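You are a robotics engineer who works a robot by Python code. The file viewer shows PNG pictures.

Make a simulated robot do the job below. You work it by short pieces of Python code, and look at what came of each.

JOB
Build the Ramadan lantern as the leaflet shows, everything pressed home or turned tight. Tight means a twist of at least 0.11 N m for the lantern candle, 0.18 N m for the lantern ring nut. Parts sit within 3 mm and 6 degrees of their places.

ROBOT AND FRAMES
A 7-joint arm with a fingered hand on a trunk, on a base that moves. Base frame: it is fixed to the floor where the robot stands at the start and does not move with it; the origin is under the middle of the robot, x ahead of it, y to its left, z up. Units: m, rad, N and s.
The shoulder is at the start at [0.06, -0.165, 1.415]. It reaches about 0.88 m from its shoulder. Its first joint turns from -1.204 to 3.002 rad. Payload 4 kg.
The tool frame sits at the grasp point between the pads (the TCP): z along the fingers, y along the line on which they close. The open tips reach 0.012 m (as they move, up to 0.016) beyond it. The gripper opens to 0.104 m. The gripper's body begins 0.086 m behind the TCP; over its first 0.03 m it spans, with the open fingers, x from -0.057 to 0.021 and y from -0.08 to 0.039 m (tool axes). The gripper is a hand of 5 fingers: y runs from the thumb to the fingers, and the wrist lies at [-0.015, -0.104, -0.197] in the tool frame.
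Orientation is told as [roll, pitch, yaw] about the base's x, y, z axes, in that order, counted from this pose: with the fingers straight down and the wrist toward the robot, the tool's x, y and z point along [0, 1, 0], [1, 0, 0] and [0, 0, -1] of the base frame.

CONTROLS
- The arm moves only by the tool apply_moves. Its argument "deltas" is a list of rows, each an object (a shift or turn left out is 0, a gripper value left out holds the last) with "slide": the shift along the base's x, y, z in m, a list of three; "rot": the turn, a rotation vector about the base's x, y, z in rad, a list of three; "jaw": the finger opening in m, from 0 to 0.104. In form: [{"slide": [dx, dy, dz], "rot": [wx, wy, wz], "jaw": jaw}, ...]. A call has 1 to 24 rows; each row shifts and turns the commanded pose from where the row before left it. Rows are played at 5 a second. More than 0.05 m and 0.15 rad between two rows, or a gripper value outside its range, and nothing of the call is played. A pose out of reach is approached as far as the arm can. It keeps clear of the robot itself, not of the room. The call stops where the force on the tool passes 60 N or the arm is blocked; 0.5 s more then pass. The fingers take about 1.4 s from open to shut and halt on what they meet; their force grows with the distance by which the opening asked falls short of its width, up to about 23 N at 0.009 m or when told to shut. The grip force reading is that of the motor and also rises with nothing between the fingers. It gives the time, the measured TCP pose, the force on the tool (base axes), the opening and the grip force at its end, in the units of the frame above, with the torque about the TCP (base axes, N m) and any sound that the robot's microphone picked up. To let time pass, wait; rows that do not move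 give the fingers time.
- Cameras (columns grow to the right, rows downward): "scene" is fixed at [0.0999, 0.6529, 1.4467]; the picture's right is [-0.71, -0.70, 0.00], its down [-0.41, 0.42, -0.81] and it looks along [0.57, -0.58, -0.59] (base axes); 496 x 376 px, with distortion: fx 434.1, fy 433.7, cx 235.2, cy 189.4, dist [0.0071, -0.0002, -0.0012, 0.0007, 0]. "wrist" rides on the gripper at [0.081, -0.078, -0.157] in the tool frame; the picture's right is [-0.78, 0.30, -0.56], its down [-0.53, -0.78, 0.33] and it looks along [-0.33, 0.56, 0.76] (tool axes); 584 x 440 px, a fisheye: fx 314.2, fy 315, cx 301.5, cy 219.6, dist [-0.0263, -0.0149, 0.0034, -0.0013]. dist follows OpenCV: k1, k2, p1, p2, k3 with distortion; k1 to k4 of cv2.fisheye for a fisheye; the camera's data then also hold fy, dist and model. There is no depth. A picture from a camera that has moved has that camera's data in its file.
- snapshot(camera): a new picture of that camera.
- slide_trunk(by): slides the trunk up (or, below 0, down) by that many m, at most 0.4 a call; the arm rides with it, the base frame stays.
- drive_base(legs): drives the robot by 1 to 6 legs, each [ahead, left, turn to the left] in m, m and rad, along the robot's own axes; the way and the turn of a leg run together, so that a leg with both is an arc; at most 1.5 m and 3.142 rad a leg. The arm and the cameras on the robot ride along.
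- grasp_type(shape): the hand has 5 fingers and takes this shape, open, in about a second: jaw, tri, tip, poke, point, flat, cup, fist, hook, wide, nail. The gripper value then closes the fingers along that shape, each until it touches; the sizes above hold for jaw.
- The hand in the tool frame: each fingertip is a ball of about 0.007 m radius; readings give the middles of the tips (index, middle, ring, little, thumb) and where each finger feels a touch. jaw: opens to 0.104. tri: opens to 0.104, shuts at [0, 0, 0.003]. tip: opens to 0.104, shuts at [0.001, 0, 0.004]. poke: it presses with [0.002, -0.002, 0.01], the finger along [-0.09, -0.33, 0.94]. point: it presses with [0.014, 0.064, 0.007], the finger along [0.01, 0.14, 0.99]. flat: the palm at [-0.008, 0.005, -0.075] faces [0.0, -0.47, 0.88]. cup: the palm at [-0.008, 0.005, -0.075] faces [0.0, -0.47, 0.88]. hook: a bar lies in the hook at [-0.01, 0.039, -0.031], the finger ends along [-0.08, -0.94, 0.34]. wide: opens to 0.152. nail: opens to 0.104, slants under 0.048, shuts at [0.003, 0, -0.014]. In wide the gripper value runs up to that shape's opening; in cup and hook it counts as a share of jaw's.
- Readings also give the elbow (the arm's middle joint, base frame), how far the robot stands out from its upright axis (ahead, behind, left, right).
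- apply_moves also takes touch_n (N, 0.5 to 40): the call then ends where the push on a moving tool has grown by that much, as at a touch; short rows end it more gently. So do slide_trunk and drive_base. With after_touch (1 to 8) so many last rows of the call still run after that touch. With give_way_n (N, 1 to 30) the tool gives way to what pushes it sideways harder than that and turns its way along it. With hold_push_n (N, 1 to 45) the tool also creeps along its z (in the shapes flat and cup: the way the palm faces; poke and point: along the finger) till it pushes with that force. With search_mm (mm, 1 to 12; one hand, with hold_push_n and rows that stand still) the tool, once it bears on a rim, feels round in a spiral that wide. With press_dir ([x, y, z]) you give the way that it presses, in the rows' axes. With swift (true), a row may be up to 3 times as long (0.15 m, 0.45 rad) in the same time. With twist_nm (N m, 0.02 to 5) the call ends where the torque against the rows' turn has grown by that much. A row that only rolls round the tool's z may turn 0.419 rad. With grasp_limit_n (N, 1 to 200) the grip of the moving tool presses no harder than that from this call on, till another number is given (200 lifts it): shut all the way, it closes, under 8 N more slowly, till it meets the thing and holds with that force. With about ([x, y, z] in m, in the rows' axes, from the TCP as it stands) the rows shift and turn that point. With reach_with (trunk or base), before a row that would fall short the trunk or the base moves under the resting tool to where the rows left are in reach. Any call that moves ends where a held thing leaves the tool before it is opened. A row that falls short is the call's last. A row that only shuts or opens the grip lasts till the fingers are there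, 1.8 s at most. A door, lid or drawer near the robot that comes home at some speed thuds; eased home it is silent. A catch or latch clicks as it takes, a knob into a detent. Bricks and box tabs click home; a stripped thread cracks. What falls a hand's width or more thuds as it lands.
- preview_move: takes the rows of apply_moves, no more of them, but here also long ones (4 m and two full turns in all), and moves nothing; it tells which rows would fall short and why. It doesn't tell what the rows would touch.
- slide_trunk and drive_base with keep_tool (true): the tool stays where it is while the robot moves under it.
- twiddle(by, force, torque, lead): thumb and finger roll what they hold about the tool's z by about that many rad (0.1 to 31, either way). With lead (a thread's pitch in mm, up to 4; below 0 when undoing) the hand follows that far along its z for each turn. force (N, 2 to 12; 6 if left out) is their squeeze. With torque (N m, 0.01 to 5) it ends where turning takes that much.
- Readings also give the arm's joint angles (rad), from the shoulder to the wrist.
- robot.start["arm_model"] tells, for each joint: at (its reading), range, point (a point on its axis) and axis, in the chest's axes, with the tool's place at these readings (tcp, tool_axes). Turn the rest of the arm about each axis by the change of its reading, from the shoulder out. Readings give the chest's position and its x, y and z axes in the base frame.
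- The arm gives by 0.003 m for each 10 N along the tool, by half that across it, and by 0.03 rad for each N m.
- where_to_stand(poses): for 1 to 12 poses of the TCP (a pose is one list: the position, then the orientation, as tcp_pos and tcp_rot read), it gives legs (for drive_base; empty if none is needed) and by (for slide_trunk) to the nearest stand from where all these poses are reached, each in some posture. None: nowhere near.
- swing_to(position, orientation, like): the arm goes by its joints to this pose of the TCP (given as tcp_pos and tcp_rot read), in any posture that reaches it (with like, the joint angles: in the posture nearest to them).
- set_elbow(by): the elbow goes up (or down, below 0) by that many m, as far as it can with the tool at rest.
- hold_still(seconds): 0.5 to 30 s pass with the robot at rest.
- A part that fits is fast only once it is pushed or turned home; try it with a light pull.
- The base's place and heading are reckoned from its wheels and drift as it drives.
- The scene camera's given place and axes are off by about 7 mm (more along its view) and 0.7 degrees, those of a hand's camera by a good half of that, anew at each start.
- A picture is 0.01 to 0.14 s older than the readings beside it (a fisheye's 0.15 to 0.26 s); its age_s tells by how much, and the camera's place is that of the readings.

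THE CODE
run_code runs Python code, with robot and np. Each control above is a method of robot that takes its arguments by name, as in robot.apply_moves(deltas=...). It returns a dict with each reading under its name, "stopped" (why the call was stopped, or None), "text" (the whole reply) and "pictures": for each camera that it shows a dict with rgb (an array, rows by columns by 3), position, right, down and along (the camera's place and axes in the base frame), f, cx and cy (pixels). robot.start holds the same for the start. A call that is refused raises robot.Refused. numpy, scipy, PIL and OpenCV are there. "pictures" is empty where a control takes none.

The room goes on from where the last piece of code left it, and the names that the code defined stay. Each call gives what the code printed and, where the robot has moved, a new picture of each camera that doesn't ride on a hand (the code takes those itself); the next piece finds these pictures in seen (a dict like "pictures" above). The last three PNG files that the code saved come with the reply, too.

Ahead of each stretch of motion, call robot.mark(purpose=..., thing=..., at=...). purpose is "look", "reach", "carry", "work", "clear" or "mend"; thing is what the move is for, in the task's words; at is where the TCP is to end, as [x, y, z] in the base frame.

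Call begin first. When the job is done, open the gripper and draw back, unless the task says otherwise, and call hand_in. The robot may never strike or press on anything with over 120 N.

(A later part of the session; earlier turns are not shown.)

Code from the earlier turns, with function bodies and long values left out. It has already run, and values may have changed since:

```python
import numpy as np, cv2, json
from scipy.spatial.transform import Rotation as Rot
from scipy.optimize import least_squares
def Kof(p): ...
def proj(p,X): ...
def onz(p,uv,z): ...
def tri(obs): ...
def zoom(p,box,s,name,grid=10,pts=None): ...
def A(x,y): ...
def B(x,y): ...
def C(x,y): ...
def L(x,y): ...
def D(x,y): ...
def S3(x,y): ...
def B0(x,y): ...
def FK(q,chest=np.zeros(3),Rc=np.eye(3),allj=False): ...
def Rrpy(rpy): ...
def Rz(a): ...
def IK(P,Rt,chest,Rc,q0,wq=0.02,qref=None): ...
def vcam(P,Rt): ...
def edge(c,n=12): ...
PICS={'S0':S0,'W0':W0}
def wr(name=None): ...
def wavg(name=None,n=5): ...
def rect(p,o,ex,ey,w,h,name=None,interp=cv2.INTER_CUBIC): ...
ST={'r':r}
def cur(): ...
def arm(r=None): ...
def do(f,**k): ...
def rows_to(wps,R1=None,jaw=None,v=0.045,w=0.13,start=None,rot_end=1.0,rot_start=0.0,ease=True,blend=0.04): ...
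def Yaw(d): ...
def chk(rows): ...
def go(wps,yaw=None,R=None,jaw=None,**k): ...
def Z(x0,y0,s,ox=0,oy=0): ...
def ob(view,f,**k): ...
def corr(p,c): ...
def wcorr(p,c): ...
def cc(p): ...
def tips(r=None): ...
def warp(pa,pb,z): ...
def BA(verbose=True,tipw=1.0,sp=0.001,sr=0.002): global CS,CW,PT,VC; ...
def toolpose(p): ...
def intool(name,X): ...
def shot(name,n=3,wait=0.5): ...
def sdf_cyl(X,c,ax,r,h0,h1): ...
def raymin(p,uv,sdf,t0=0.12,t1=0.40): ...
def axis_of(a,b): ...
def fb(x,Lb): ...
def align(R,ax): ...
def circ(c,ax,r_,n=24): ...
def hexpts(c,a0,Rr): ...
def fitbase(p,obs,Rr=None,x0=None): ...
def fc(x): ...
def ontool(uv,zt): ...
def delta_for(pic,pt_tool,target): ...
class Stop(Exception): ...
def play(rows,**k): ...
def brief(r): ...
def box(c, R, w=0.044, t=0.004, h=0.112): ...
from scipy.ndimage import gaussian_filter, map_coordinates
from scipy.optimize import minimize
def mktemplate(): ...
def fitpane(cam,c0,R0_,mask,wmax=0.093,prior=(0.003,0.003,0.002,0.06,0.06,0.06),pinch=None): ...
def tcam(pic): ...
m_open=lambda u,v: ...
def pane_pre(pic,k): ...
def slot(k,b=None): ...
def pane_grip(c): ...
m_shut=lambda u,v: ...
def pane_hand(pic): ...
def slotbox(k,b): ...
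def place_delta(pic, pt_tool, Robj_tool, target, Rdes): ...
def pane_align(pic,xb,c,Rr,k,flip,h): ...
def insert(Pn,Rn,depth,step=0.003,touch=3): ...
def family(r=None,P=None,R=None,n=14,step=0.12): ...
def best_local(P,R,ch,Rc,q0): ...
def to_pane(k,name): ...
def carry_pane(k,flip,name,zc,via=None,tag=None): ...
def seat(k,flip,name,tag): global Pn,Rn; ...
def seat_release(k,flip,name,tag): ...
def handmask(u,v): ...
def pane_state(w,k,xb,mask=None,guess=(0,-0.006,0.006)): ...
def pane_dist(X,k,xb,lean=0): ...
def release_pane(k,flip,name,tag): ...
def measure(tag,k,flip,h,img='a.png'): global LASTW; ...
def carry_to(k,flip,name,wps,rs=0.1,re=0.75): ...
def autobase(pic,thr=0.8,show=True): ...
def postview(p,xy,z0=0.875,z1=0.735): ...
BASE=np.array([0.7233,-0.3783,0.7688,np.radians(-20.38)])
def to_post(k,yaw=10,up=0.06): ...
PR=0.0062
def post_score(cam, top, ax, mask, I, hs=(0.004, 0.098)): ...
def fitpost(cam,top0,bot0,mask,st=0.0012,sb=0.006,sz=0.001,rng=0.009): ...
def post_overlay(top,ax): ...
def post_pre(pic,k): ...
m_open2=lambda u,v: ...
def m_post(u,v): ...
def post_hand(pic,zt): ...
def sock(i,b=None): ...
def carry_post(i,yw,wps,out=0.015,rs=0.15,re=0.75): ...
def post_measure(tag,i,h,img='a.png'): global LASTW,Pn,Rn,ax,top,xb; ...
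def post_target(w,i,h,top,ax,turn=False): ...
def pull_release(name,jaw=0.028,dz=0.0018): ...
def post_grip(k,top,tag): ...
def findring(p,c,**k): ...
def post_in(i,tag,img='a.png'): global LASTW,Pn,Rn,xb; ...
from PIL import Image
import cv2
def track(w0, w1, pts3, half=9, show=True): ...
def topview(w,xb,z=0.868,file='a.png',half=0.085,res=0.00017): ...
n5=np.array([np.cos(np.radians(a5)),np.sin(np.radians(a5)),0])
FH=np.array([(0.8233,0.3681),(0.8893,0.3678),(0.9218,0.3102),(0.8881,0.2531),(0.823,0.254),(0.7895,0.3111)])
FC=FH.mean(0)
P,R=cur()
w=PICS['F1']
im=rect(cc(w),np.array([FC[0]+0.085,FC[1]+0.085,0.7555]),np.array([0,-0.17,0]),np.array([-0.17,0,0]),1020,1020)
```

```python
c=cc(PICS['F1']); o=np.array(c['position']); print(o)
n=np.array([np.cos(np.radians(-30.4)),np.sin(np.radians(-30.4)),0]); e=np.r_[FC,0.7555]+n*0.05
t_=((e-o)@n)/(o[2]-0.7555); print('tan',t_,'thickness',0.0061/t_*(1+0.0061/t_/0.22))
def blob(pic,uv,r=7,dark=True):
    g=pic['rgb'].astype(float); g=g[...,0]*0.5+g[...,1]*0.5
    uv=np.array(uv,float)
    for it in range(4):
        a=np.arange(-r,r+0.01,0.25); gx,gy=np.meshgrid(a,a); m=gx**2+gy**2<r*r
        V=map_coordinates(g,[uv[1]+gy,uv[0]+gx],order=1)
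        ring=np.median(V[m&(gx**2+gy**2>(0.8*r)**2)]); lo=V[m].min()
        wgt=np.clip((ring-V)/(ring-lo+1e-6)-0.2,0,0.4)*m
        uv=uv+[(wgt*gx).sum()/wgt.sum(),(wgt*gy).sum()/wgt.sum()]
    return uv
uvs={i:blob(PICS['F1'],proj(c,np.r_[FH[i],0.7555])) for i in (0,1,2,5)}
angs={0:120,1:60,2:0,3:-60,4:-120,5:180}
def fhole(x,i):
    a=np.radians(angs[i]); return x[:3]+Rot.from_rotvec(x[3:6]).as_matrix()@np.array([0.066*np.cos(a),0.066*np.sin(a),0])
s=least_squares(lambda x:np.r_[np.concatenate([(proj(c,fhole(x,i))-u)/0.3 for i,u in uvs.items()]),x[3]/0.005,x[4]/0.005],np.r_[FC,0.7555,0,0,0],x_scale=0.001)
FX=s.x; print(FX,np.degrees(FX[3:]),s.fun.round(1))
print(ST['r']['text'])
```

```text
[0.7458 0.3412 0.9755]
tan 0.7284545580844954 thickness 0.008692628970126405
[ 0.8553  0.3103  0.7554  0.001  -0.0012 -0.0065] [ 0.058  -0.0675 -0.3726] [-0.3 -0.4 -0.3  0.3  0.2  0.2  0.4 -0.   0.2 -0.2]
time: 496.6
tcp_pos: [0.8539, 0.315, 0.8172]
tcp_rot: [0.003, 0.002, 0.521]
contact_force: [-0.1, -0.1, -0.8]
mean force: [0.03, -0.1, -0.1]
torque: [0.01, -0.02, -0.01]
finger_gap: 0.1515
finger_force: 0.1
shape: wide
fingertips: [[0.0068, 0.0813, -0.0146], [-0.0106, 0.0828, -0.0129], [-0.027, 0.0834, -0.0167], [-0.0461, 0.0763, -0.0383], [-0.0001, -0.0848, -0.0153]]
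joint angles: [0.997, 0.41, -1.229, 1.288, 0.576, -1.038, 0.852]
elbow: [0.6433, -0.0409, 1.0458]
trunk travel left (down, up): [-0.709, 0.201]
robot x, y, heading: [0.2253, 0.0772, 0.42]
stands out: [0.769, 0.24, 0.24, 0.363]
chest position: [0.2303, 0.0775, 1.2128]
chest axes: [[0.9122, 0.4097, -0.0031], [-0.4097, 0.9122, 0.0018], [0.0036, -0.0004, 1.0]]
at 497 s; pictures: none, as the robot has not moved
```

```python
Rg=Yaw(30+np.degrees(FX[5])); Pg=FX[:3]+Rg@np.array([0.008,0,0])
go([[Pg[0],Pg[1],0.79],[Pg[0],Pg[1],0.768]],R=Rg,jaw=0.130,v=0.02,blend=0.01)
w=shot('F2'); tips()
def fitframe(pic,x0,ids,prior=(0.005,0.005,None),cam=None,show=True,r=None):
    c=cam or cc(pic); uvs={}
    for i in ids:
        X=fhole(x0,i); rr=0.0058*314/np.linalg.norm(X-np.array(c['position']))
        uvs[i]=blob(pic,proj(c,X),r=rr)
    s=least_squares(lambda x:np.r_[np.concatenate([(proj(c,fhole(x,i))-u)/0.3 for i,u in uvs.items()]),(x[3]-x0[3])/prior[0],(x[4]-x0[4])/prior[1]],x0,x_scale=0.001)
    if show: print('frame',s.x[:3],np.degrees(s.x[3:]).round(2),'res',s.fun.round(1))
    return s.x,uvs
FX2,uvs=fitframe(w,FX,(0,1,5))
Pp,Rq=toolpose(w); print('frame in tool',Rq.T@(FX2[:3]-Pp))
zoom(w,(130,140,400,440),3.5,'a.png',grid=20,pts=np.array([proj(cc(w),fhole(FX2,i)) for i in range(6)]))
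```

```text
t 497.8 pos [0.8519, 0.3181, 0.7665] rot [-0.2 -0.3 29.5] F [-0.4, 0.7, 0.2] T [-0.01, 0.01, 0.04] gap 0.132 ff 0.1
   tips [[0.0062, 0.0718, -0.0045], [-0.0103, 0.0715, -0.0032], [-0.0273, 0.0728, -0.0075], [-0.0435, 0.0691, -0.0282], [0.0002, -0.0724, -0.0062]]
frame [0.8564 0.3102 0.7555] [ 0.09 -0.23 -0.37] res [ 0.  -0.6 -0.3  0.4  0.2  0.2  0.1 -0.6]
frame in tool [-0.0084 -0.0006  0.0112]
at 498 s; pictures: scene, a.png
```

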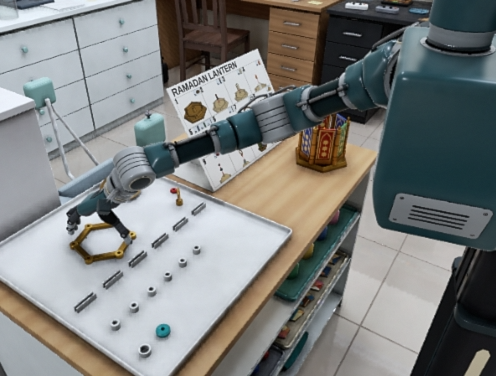

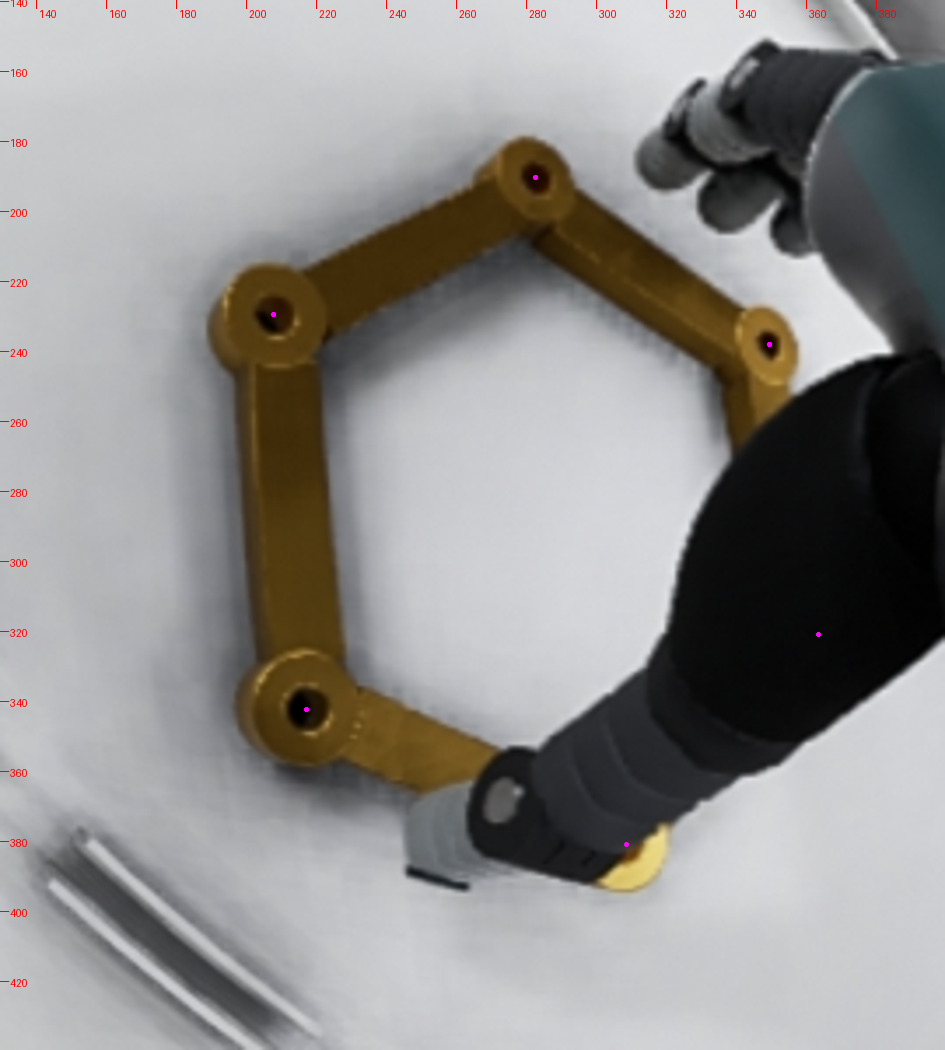

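```python
P,R=cur(); rv=R@np.array([-0.012,0,0]); d=R@np.array([0,-0.0004,0])
rows=[{'slide':(d+[0,0,-0.004]).tolist(),'rot':rv.tolist(),'jaw':0.129},{'slide':[0,0,-0.004]},{'slide':[0,0,-0.003]}]+[{'slide':[0,0,-0.0015]}]*7
r=do(robot.apply_moves,deltas=rows,touch_n=1.5); tips()
w=shot('F3')
FX3,uvs=fitframe(w,FX2,(0,1,5))
Pp,Rq=toolpose(w); print('frame in tool',Rq.T@(FX3[:3]-Pp))
zoom(w,(130,140,400,440),3.5,'a.png',grid=20,pts=np.array([proj(cc(w),fhole(FX3,i)) for i in range(6)]))
```

```text
t 500.9 pos [0.8521, 0.3168, 0.7483] rot [ 0.  -0.7 29.3] F [-0.3, -0.9, 0.4] T [0.01, -0.01, -0.04] gap 0.131 ff 0.0
   > stopped in row 10: the force on the tool changed by as much as was asked; the commanded pose now lies on the row's line, as far along as the tool got
   tips [[0.0062, 0.0718, -0.0045], [-0.0108, 0.0707, -0.0038], [-0.0273, 0.0718, -0.0072], [-0.0435, 0.0691, -0.0282], [0.0002, -0.0724, -0.0062]]
frame [0.8556 0.3109 0.755 ] [ 0.17 -0.35 -0.53] res [-0.6 -0.5  0.1  0.5  0.4  0.   0.3 -0.4]
frame in tool [-0.0078 -0.0005 -0.0076]
at 501 s; pictures: scene, a.png
```

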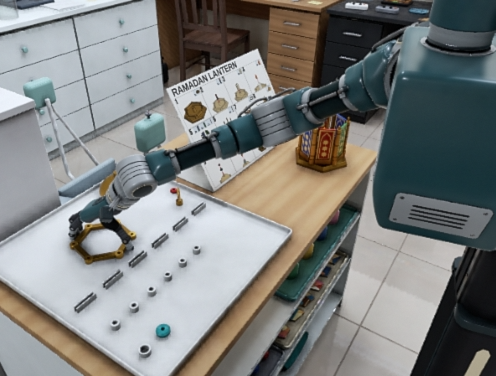

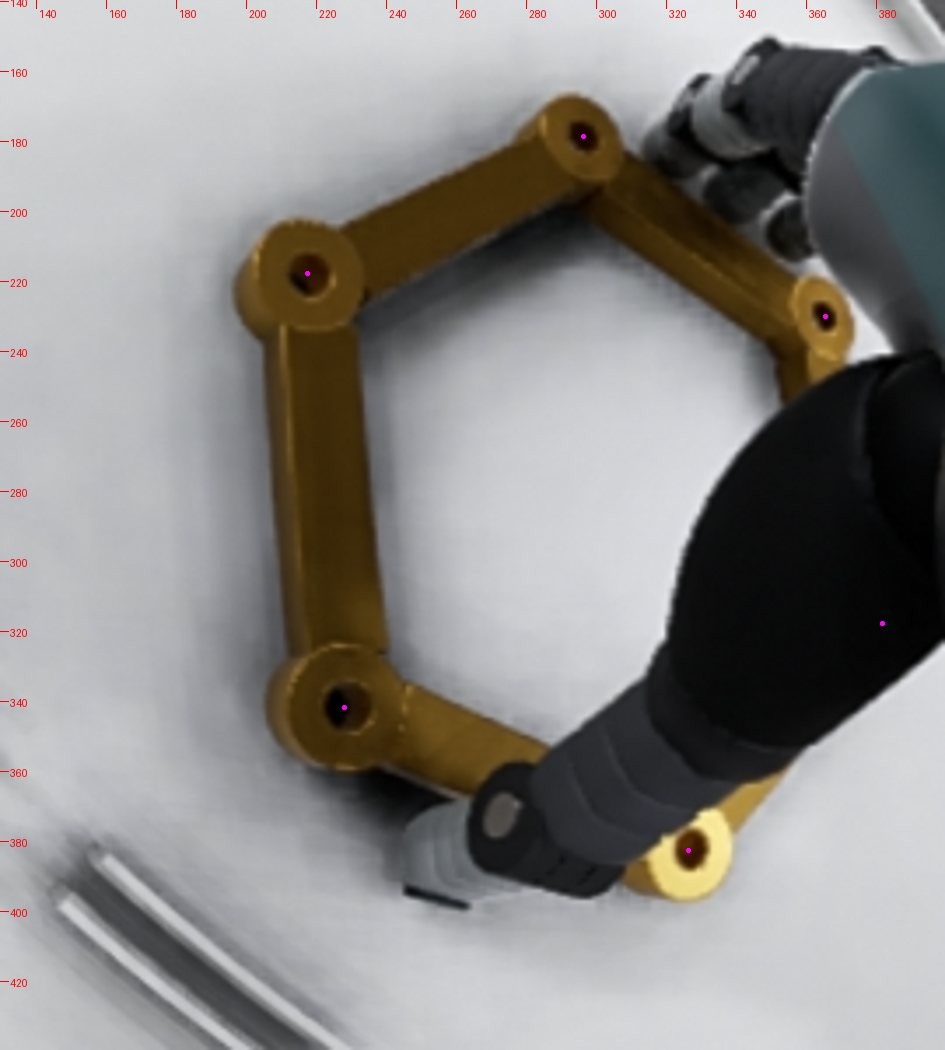

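```python
r=do(robot.apply_moves,deltas=[{'slide':[0,0,0.0008],'jaw':0.122},{'jaw':0.115},{'jaw':0.108},{},{},{}],grasp_limit_n=16); tips()
w=shot('F4')
FX4,uvs=fitframe(w,FX3,(0,1,2,4,5),prior=(0.03,0.03))
Pp,Rq=toolpose(w); print('frame in tool',Rq.T@(FX4[:3]-Pp))
zoom(w,(130,140,400,440),3.5,'a.png',grid=20,pts=np.array([proj(cc(w),fhole(FX4,i)) for i in range(6)]))
```

```text
t 503.5 pos [0.852, 0.3175, 0.7493] rot [ 0.1 -0.8 29.3] F [-0.6, -1.1, 3.3] T [0.03, 0.02, 0.03] gap 0.1242 ff 15.5
   > mean force: [-0.62, -0.46, 3.21]
   > touch: [[0.0062, 0.0625, -0.0051], [-0.011, 0.0653, 0.0012], [-0.0273, 0.0633, -0.0049], -, [0.0005, -0.0621, -0.0059]]
   tips [[0.0059, 0.068, -0.003], [-0.0099, 0.0682, -0.0018], [-0.0268, 0.0681, -0.0034], [-0.0432, 0.063, -0.0226], [0.0003, -0.0675, -0.0032]]
frame [0.8568 0.3109 0.7556] [-0.24 -0.28 -0.91] res [-1.1 -0.6 -0.4  0.5  0.9  0.  -0.9  0.2  1.5 -0.1 -0.2  0. ]
frame in tool [-0.0073  0.0004 -0.0058]
at 504 s; pictures: scene, a.png
```

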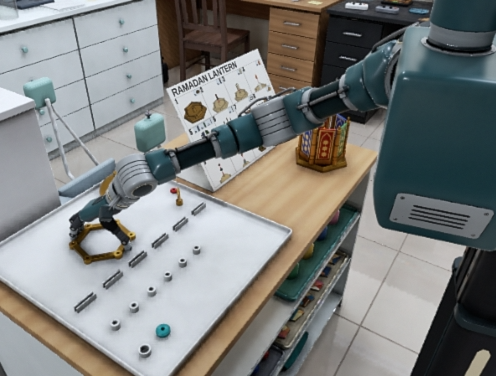

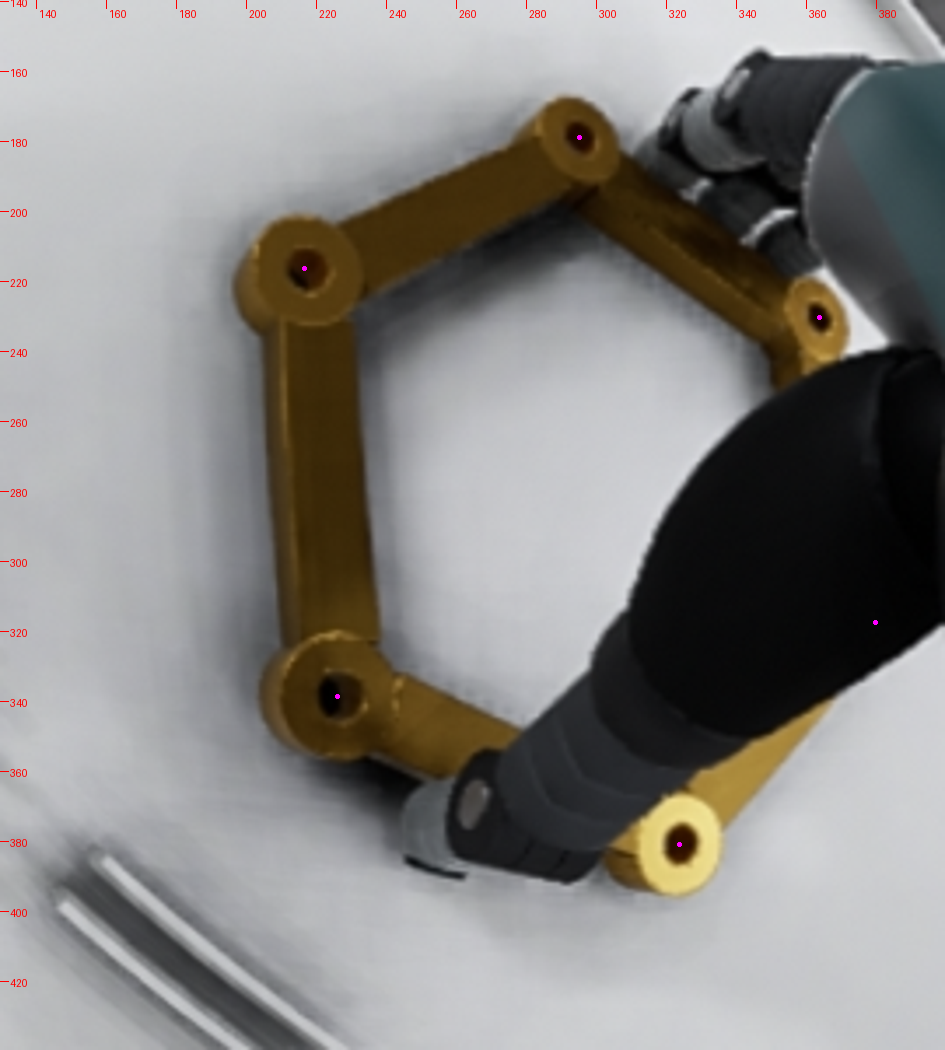

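```python
robot.mark(purpose='carry',thing='frame',at=[BASE[0],BASE[1],0.874])
def totool(x,pic):
    Pp,Rq=toolpose(pic); return np.r_[Rq.T@(x[:3]-Pp),Rot.from_matrix(Rq.T@Rot.from_rotvec(x[3:]).as_matrix()).as_rotvec()]
def toworld(xt,pic):
    Pp,Rq=toolpose(pic); return np.r_[Pp+Rq@xt[:3],Rot.from_matrix(Rq@Rot.from_rotvec(xt[3:]).as_matrix()).as_rotvec()]
FT4=totool(FX4,PICS['F4'])
r=do(robot.apply_moves,deltas=[{'slide':[0,0,0.003]},{'slide':[0,0,0.005]},{'slide':[0,0,0.006]}]); tips()
w=shot('F5'); print(ST['r']['mean force']); tips()
FX5,uvs=fitframe(w,toworld(FT4,w),(0,1,2,4,5),prior=(0.03,0.03)); FT5=totool(FX5,w); print(FT4[:3],FT5[:3])
zoom(w,(130,140,400,440),3.5,'a.png',grid=20,pts=np.array([proj(cc(w),fhole(FX5,i)) for i in range(6)]))
```

```text
t 505.0 pos [0.8508, 0.3164, 0.7628] rot [-0.1 -0.7 29.3] F [0.1, -0.7, -0.6] T [0.01, -0.02, 0.01] gap 0.124 ff 16.1
   > touch: [[0.0057, 0.0631, -0.0055], [-0.0116, 0.0621, -0.0015], [-0.0265, 0.0626, -0.0051], -, [-0.0002, -0.0606, -0.0067]]
   tips [[0.0059, 0.068, -0.003], [-0.0099, 0.0682, -0.0018], [-0.0268, 0.0681, -0.0034], [-0.0432, 0.063, -0.0226], [0.0003, -0.0675, -0.0032]]
[0.32, -0.08, -0.8]
   tips [[0.0059, 0.068, -0.003], [-0.0099, 0.0682, -0.0018], [-0.0268, 0.0681, -0.0034], [-0.0432, 0.063, -0.0226], [0.0003, -0.0675, -0.0032]]
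frame [0.8554 0.3116 0.768 ] [-1.31 -0.35 -1.11] res [-3.2 -0.1 -0.7 -0.3  1.6  0.4 -2.3  2.   4.5 -1.9 -0.6 -0.1]
[-0.0073  0.0004 -0.0058] [-0.0068  0.0004 -0.0065]
at 506 s; pictures: scene, a.png
```

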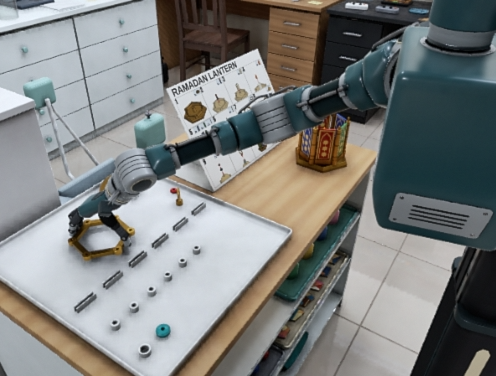

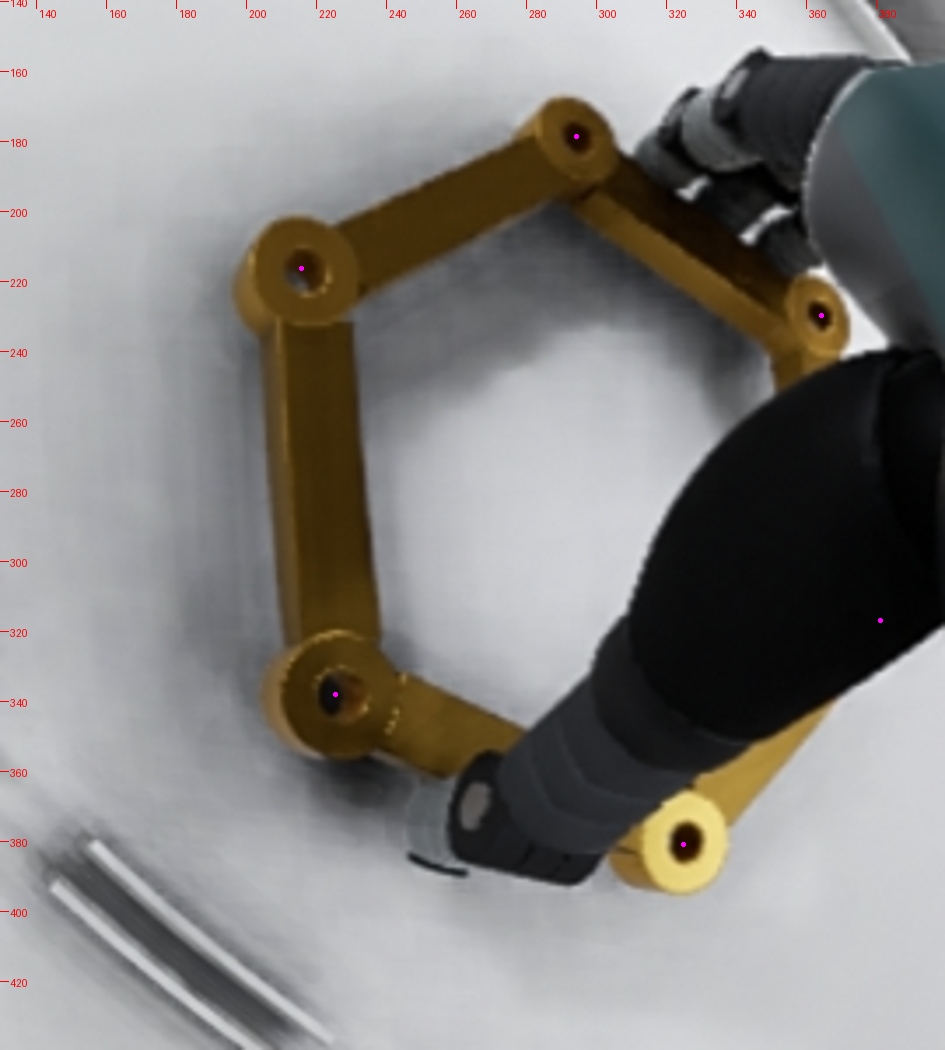

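```python
FT=(FT4+FT5)/2; FT[3:]=Rot.from_rotvec([FT4[3:],FT5[3:]]).mean().as_rotvec()
def tool_for(xt,c,Rf):
    Rg=Rf@Rot.from_rotvec(xt[3:]).as_matrix().T; return c-Rg@xt[:3],Rg
Pe,Re=tool_for(FT,np.r_[BASE[:2],0.903],Rot.from_rotvec([0,0,BASE[3]]).as_matrix())
P,R=cur()
go([P+[0,-0.005,0.04],[0.79,0.02,0.89],[0.74,-0.22,0.92],Pe+[0,0,0.015],Pe],R=Re,rot_start=0.1,rot_end=0.85,blend=0.03,v=0.035); arm(); tips()
w=shot('F6')
zoom(w,(130,140,400,440),3.5,'a.png',grid=20,pts=np.vstack([np.array([proj(cc(w),fhole(toworld(FT,w),i)) for i in range(6)]),proj(cc(w),hexpts(BASE[:3]+[0,0,0.112],BASE[3],0.066))]))
```

```text
t 510.7 pos [0.7206, -0.3697, 0.8955] rot [ 1.1 -0.9 10.4] F [0.3, 0.0, -0.3] T [0.01, 0.02, -0.02] gap 0.1225 ff 15.6
   > touch: [[0.0065, 0.0635, -0.0034], [-0.0112, 0.0619, -0.0018], [-0.0266, 0.0628, -0.0043], -, [-0.0005, -0.0614, -0.0055]]
   q [0.131, 2.089, -1.325, 1.719, 1.023, 0.335, 0.941] elb [0.4618, -0.3318, 1.3673] chest [0.2281, 0.074, 1.2135]
   tips [[0.0059, 0.068, -0.003], [-0.0099, 0.0682, -0.0018], [-0.0271, 0.0685, -0.0039], [-0.0432, 0.063, -0.0226], [0.0003, -0.0675, -0.0032]]
at 511 s; pictures: scene, a.png
```

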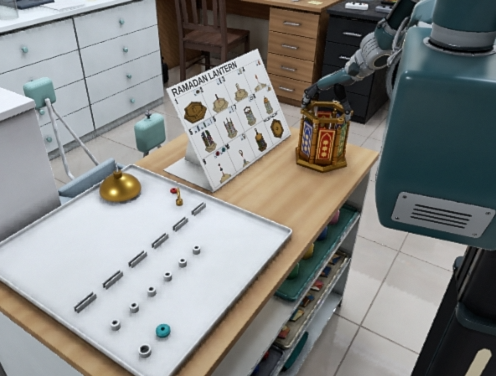

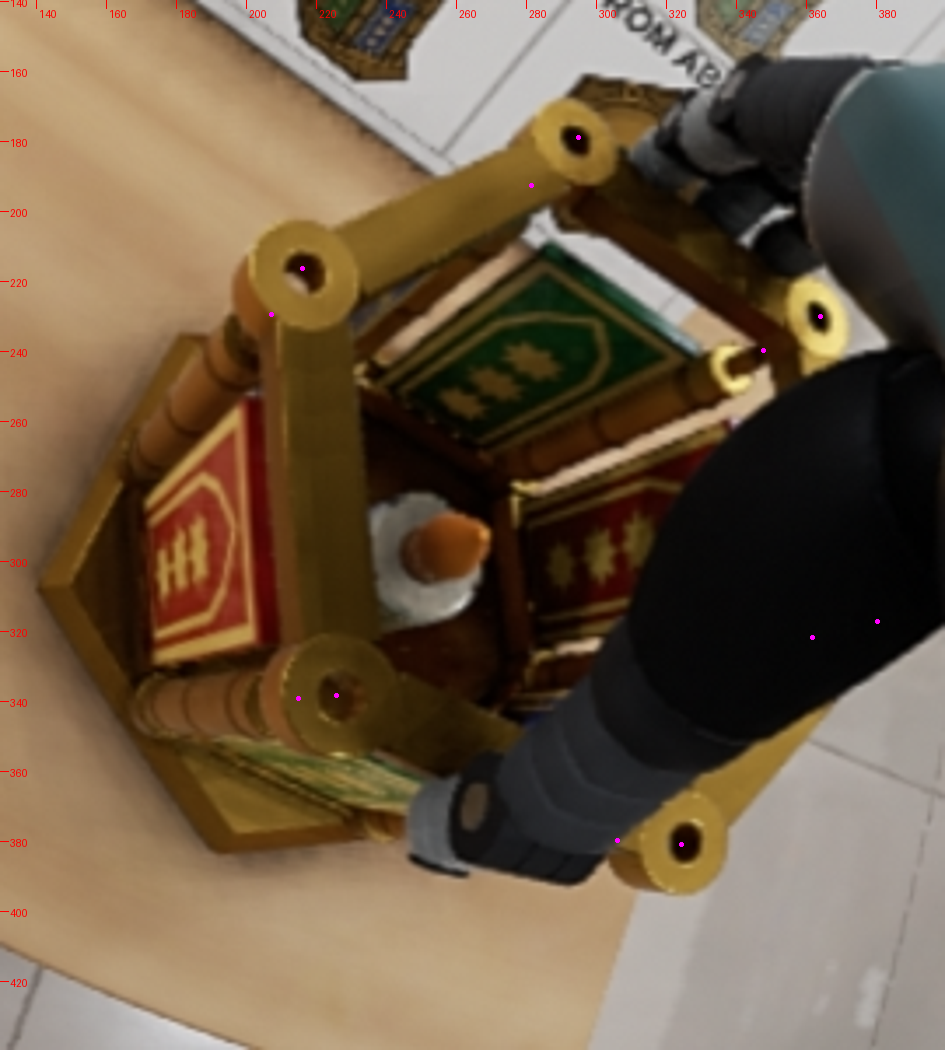

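```python
def edgefit(cam,curves,x0,steps,prior=None,mask=None,dlt=0.6,cap=0.6,iters=2):
    # curves(x) -> list of (points Nx3, outward normals Nx3)
    I=np.log(gaussian_filter(cam['rgb'].astype(float),(0.5,0.5,0))+12)
    def S(uv): return np.stack([map_coordinates(I[...,k],[uv[:,1],uv[:,0]],order=1) for k in range(3)],1)
    def sc(x):
        X,N=curves(x); u=proj(cam,X); un=proj(cam,X+N*0.0005)-u; un/=np.linalg.norm(un,axis=1)[:,None]
        e=np.minimum(np.linalg.norm(S(u+un*dlt)-S(u-un*dlt),axis=1),cap)
        if mask is not None: e=e*ok
        return np.sqrt(e+0.01).mean()
    if mask is not None:
        u=proj(cam,curves(x0)[0]); ok=~mask(u[:,0],u[:,1])
    f=lambda x:-sc(x)+(0 if prior is None else 0.002*np.sum(((x-x0)/prior)**2))
    x=x0
    for it in range(iters):
        s=minimize(f,x,method='Nelder-Mead',options={'initial_simplex':x+np.vstack([np.zeros(len(x)),np.diag(steps)*(-1)**it]),'xatol':1e-5,'fatol':1e-6,'maxiter':3000}); x=s.x
    return x,sc(x)
ph=np.radians(np.arange(0,360,8)); U=np.c_[np.cos(ph),np.sin(ph),0*ph]
def fcurves(x,ro=0.009,ri=0.0035,ids=(0,1,2,4,5)):
    Rf=Rot.from_rotvec(x[3:6]).as_matrix(); N=U@Rf.T
    if len(x)>6: ro,ri=x[6:8]
    return np.vstack([fhole(x,i)+N*r_ for i in ids for r_ in (ro,ri)]),np.vstack([N]*(2*len(ids)))
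for nm,x0 in (('F4',FX4),('F5',FX5),('F6',toworld(FT,PICS['F6']))):
    x,s_=edgefit(cc(PICS[nm]),fcurves,np.r_[x0,0.009,0.0035],[5e-4]*3+[0.007]*3+[3e-4]*2,iters=3)
    xt=totool(x[:6],PICS[nm]); print(nm,x[:3],np.degrees(x[3:6]).round(2),x[6:],'%.3f'%s_,'tool',xt[:3])
FX6=x[:6]
w=PICS['F6']; c=cc(w)
zoom(w,(185,160,385,400),5,'a.png',grid=10,pts=proj(c,fcurves(x)[0][::3]))
zoom(w,(225,220,365,330),8,'b.png',grid=10,pts=np.vstack([proj(c,circ(sock(0,BASE)[0]+[0,0,0.1],[0,0,1],0.007,16)),proj(c,np.array([np.r_[BASE[:2],z] for z in (0.82,0.83,0.84,0.85,0.86)]))]))
```

```text
F4 [0.8576 0.3106 0.7545] [ 0.32  0.07 -0.89] [0.0095 0.0033] 0.705 tool [-0.008   0.0009 -0.0047]
F5 [0.8561 0.3109 0.7673] [-0.58  0.13 -0.72] [0.0093 0.0034] 0.675 tool [-0.0077  0.0007 -0.0058]
F6 [ 0.7235 -0.378   0.9005] [ -0.37   0.   -19.91] [0.0095 0.0035] 0.659 tool [-0.008   0.0009 -0.0051]
at 511 s; pictures: a.png, b.png
```

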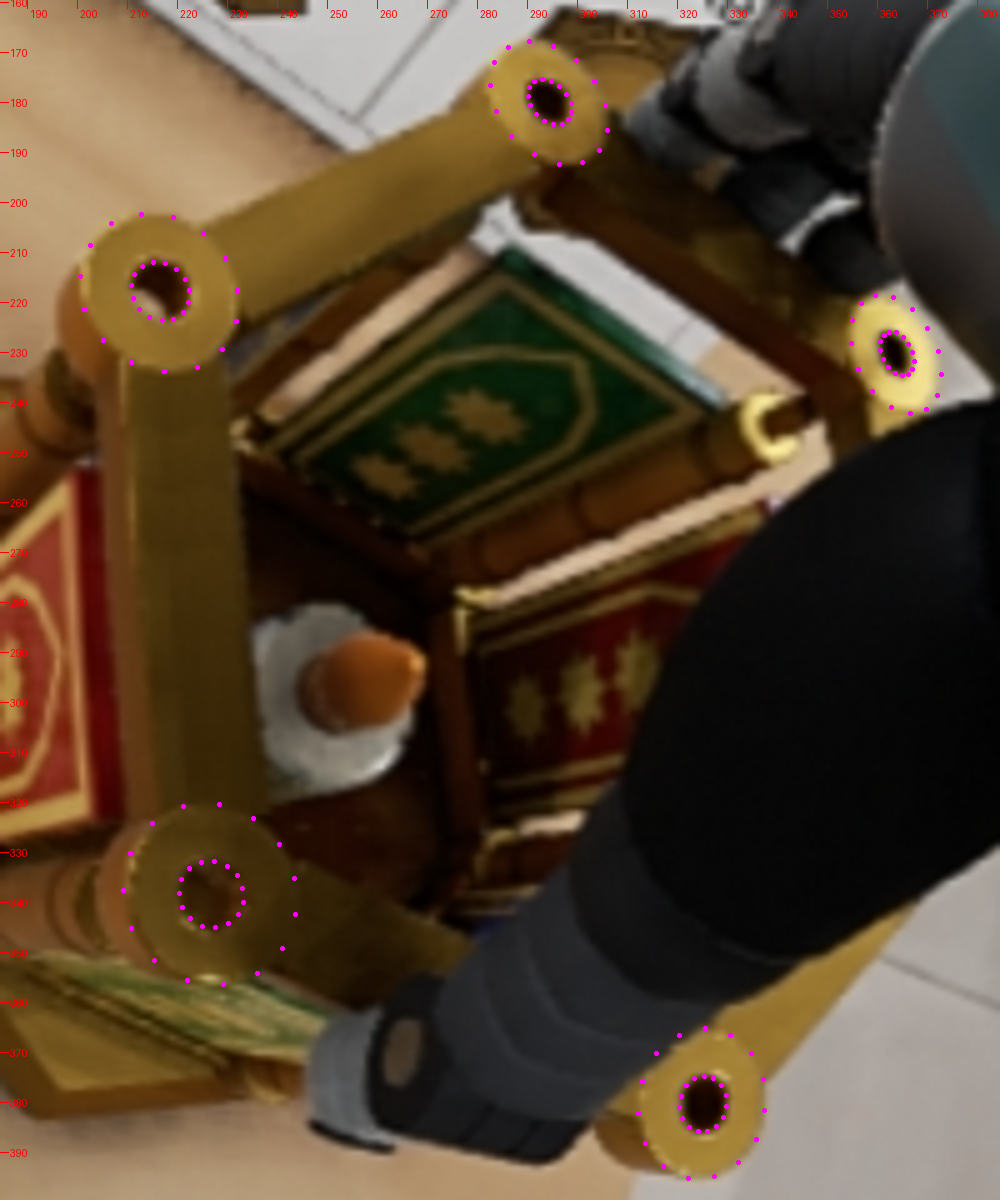

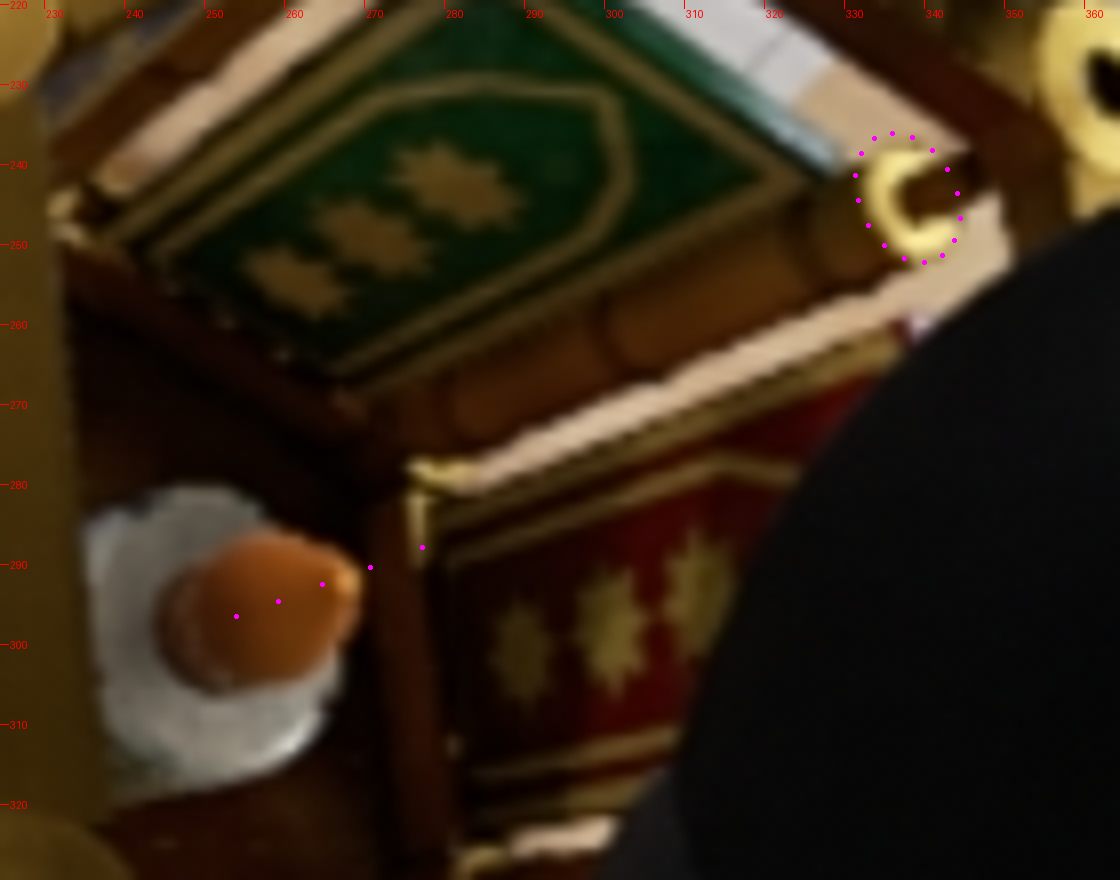

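```python
print(PR)
from matplotlib.path import Path as _P
```

```text
0.0062
Traceback (most recent call last):
  File "code128", line 2, in <module>
    from matplotlib.path import Path as _P
ModuleNotFoundError: No module named 'matplotlib'
at 511 s; pictures: none, as the robot has not moved
```

```python
def framemask(pic,xf):
    c=cc(pic); m=np.zeros((440*4,584*4),np.uint8); Rf=Rot.from_rotvec(xf[3:6]).as_matrix(); dz=Rf@[0,0,-0.0105]
    for i in range(6):
        A=fhole(xf,i); B=fhole(xf,(i+1)%6); nn=(A+B)/2-xf[:3]; nn/=np.linalg.norm(nn)
        pts=np.vstack([A+U@Rf.T*0.0105,A+dz+U@Rf.T*0.0105]); cv2.fillConvexPoly(m,cv2.convexHull(((proj(c,pts)+0.5)*4).astype(np.int32)),1)
        pts=np.array([Q+nn*o_+dz*k for Q in (A,B) for o_ in (0.0055,-0.009) for k in (0,1)]); cv2.fillConvexPoly(m,cv2.convexHull(((proj(c,pts)+0.5)*4).astype(np.int32)),1)
    hand=np.array([(244,366),(262,352),(300,322),(308,285),(335,260),(358,243),(352,215),(308,186),(320,165),(345,150),(584,150),(584,440),(300,396),(244,390)])
    cv2.fillPoly(m,[(hand*4).astype(np.int32)],1)
    return lambda u,v:m[np.clip((v*4+2).astype(int),0,1759),np.clip((u*4+2).astype(int),0,2335)]>0
def lantern_fit(pic,xf,x0=None):
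    c=cc(pic); mk=framemask(pic,xf); I=np.log(gaussian_filter(c['rgb'].astype(float),(0.4,0.4,0))+12); x0=BASE.copy() if x0 is None else x0
    def S(X): 
        uv=proj(c,X); return np.stack([map_coordinates(I[...,k],[uv[:,1],uv[:,0]],order=1) for k in range(3)],1),~mk(uv[:,0],uv[:,1])
    def f(x):
        sc=sum(post_score(c,sock(i,x)[0]+[0,0,0.1],np.array([0,0,-1.]),mk,I) for i in (0,3,4))
        s0=sock(0,x)[0]+[0,0,0.1]; a,ok=S(s0+U*(PR-0.0012)); b,ok2=S(s0+U*(PR+0.0004))
        sc+=np.sum(np.clip((a-b)[:,0],0,0.8)[ok&ok2])/len(U)
        return -sc+0.01*(((x[2]-x0[2])/0.001)**2+((x[3]-x0[3])/0.006)**2)
    best=min([minimize(f,x0+[a,b,0,0],method='Nelder-Mead',options={'initial_simplex':x0+[a,b,0,0]+np.vstack([np.zeros(4),np.diag([6e-4,6e-4,6e-4,0.006])]),'xatol':2e-5,'fatol':1e-4}) for a,b in((0,0),(-.001,-.001),(.001,0),(0,.001))],key=lambda s:s.fun)
    x=best.x; print('lantern',x[:3],round(np.degrees(x[3]),2),'score %.2f'%-best.fun); return x
xl=lantern_fit(PICS['F6'],FX6)
c=cc(PICS['F6'])
zoom(PICS['F6'],(135,215,355,385),5,'a.png',grid=10,pts=np.vstack([proj(c,circ(sock(i,xl)[0]+[0,0,h],[0,0,1],PR,14)) for i in (0,3,4) for h in (0.1,0.0498,0.0118)]))
print('frame - lantern',FX6[:3]-xl[:3]-[0,0,0.112+0.01],np.degrees(FX6[5]-xl[3]))
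```

```text
lantern [ 0.7228 -0.3785  0.77  ] -20.49 score 2.65
frame - lantern [0.0007 0.0005 0.0085] 0.573600582849693
at 511 s; pictures: a.png
```

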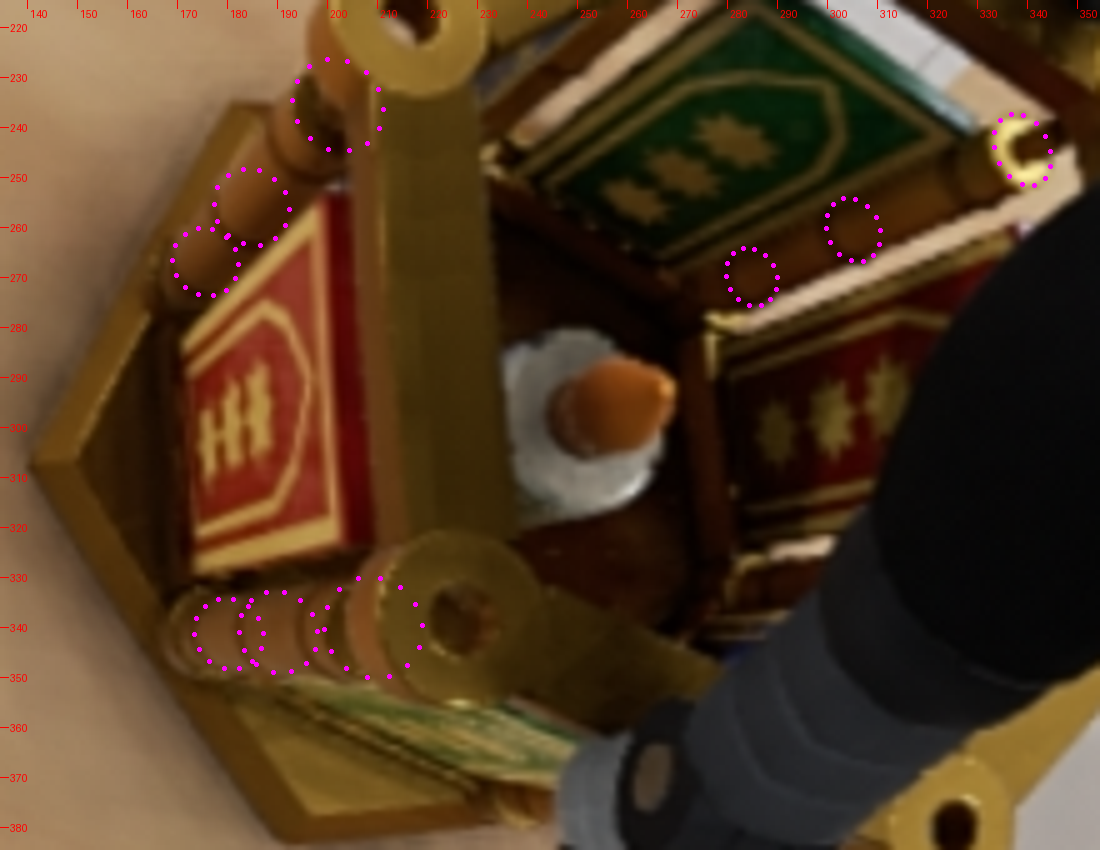

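```python
def frame_delta(pic,xf,xl,h):
    Pp,Rq=toolpose(pic); xt=totool(xf,pic); P,R=cur()
    Pd,Rd=tool_for(xt,xl[:3]+[0,0,0.122+h],Rot.from_rotvec([0,0,xl[3]]).as_matrix())
    d=Pd-Pp; rv=Rot.from_matrix(Rd@Rq.T).as_rotvec(); print('move',d,'turn',np.degrees(rv).round(2)); return d,rv
d,rv=frame_delta(PICS['F6'],FX6,xl,0.002)
r=do(robot.apply_moves,deltas=[{'slide':(d/2).tolist(),'rot':(rv/2).tolist()}]*2)
w=shot('F7'); FT=totool(FX6,PICS['F6'])
x,s_=edgefit(cc(w),lambda x:fcurves(x,0.0095,0.0034),toworld(FT,w),[5e-4]*3+[0.007]*3,iters=3); FX7=x; print(x[:3],np.degrees(x[3:]).round(2),totool(x,w)[:3])
xl7=lantern_fit(w,FX7)
d,rv=frame_delta(w,FX7,xl7,0.0)
c=cc(w)
zoom(w,(135,160,385,400),4.5,'a.png',grid=10,pts=np.vstack([proj(c,circ(sock(i,xl7)[0]+[0,0,h],[0,0,1],PR,14)) for i in (0,3,4) for h in (0.1,0.0498,0.0118)]))
```

```text
move [-0.0006 -0.0005 -0.0065] turn [ 0.36 -0.07 -0.57]
t 512.7 pos [0.7203, -0.3677, 0.89] rot [ 1.5 -1.3  9.6] F [0.5, 0.1, -0.9] T [0.03, 0.0, 0.01] gap 0.1231 ff 16.4
   > touch: [[0.0054, 0.0634, -0.004], [-0.0111, 0.0631, -0.0013], [-0.0271, 0.0629, -0.0039], -, [0.0008, -0.0601, -0.0058]]
[ 0.723  -0.3768  0.8946] [  0.99   0.14 -21.15] [-0.0079  0.0008 -0.005 ]
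lantern [ 0.7233 -0.3784  0.7697] -20.41 score 2.61
move [ 0.0002 -0.0017 -0.0031] turn [-0.99  0.04  0.74]
at 513 s; pictures: scene, a.png
```

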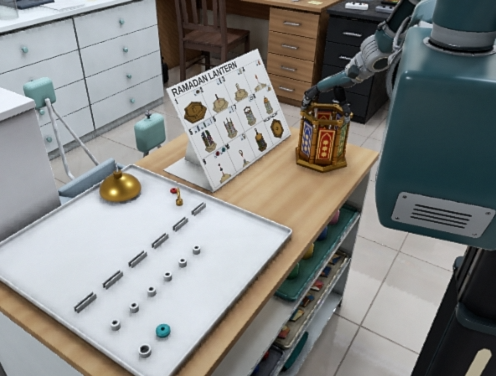

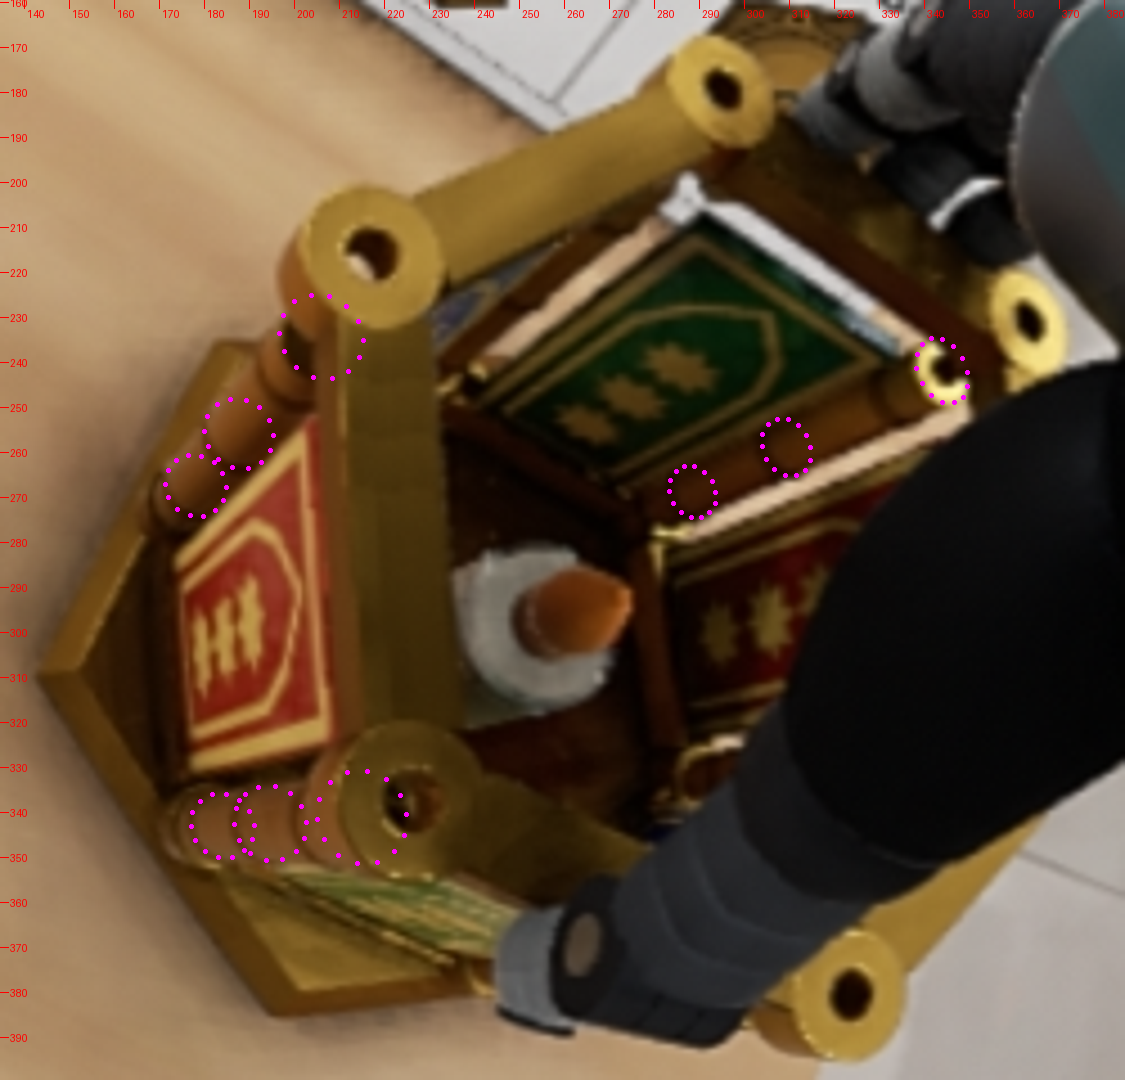

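```python
robot.mark(purpose='work',thing='frame',at=(cur()[0]+d+[0,0,-0.012]).tolist())
z0=cur()[0][2]+d[2]
rows=[{'slide':[d[0]*0.85,d[1]*0.85,0],'rot':(rv*0.8).tolist()},{'slide':[0,0,-0.001]}]+[{'slide':[0,0,-0.002]}]*9
r=do(robot.apply_moves,deltas=rows,touch_n=5); print('depth',z0-r['tcp_pos'][2])
w=shot('F8'); FT=totool(FX7,PICS['F7'])
x,s_=edgefit(cc(w),lambda x:fcurves(x,0.0095,0.0034),toworld(FT,w),[5e-4]*3+[0.007]*3,iters=3); FX8=x; print(x[:3],np.degrees(x[3:]).round(2),totool(x,w)[:3])
zoom(w,(135,160,385,400),4.5,'a.png',grid=10)
```

```text
t 516.0 pos [0.7205, -0.3716, 0.8759] rot [ 0.4 -0.9 10.2] F [0.3, 2.1, -0.3] T [-0.01, -0.05, -0.03] gap 0.1234 ff 15.4
   > touch: [[0.0065, 0.0628, -0.0047], [-0.0102, 0.0627, -0.0015], [-0.0269, 0.0625, -0.0037], -, [0.0006, -0.0611, -0.0062]]
   > heard: snap
   > stopped in row 11: the force on the tool changed by as much as was asked; the commanded pose now lies on the row's line, as far along as the tool got
depth 0.011144103874693445
[ 0.7233 -0.3791  0.881 ] [  0.04  -0.44 -19.98] [-0.0074  0.001  -0.0048]
at 516 s; pictures: scene, a.png
```

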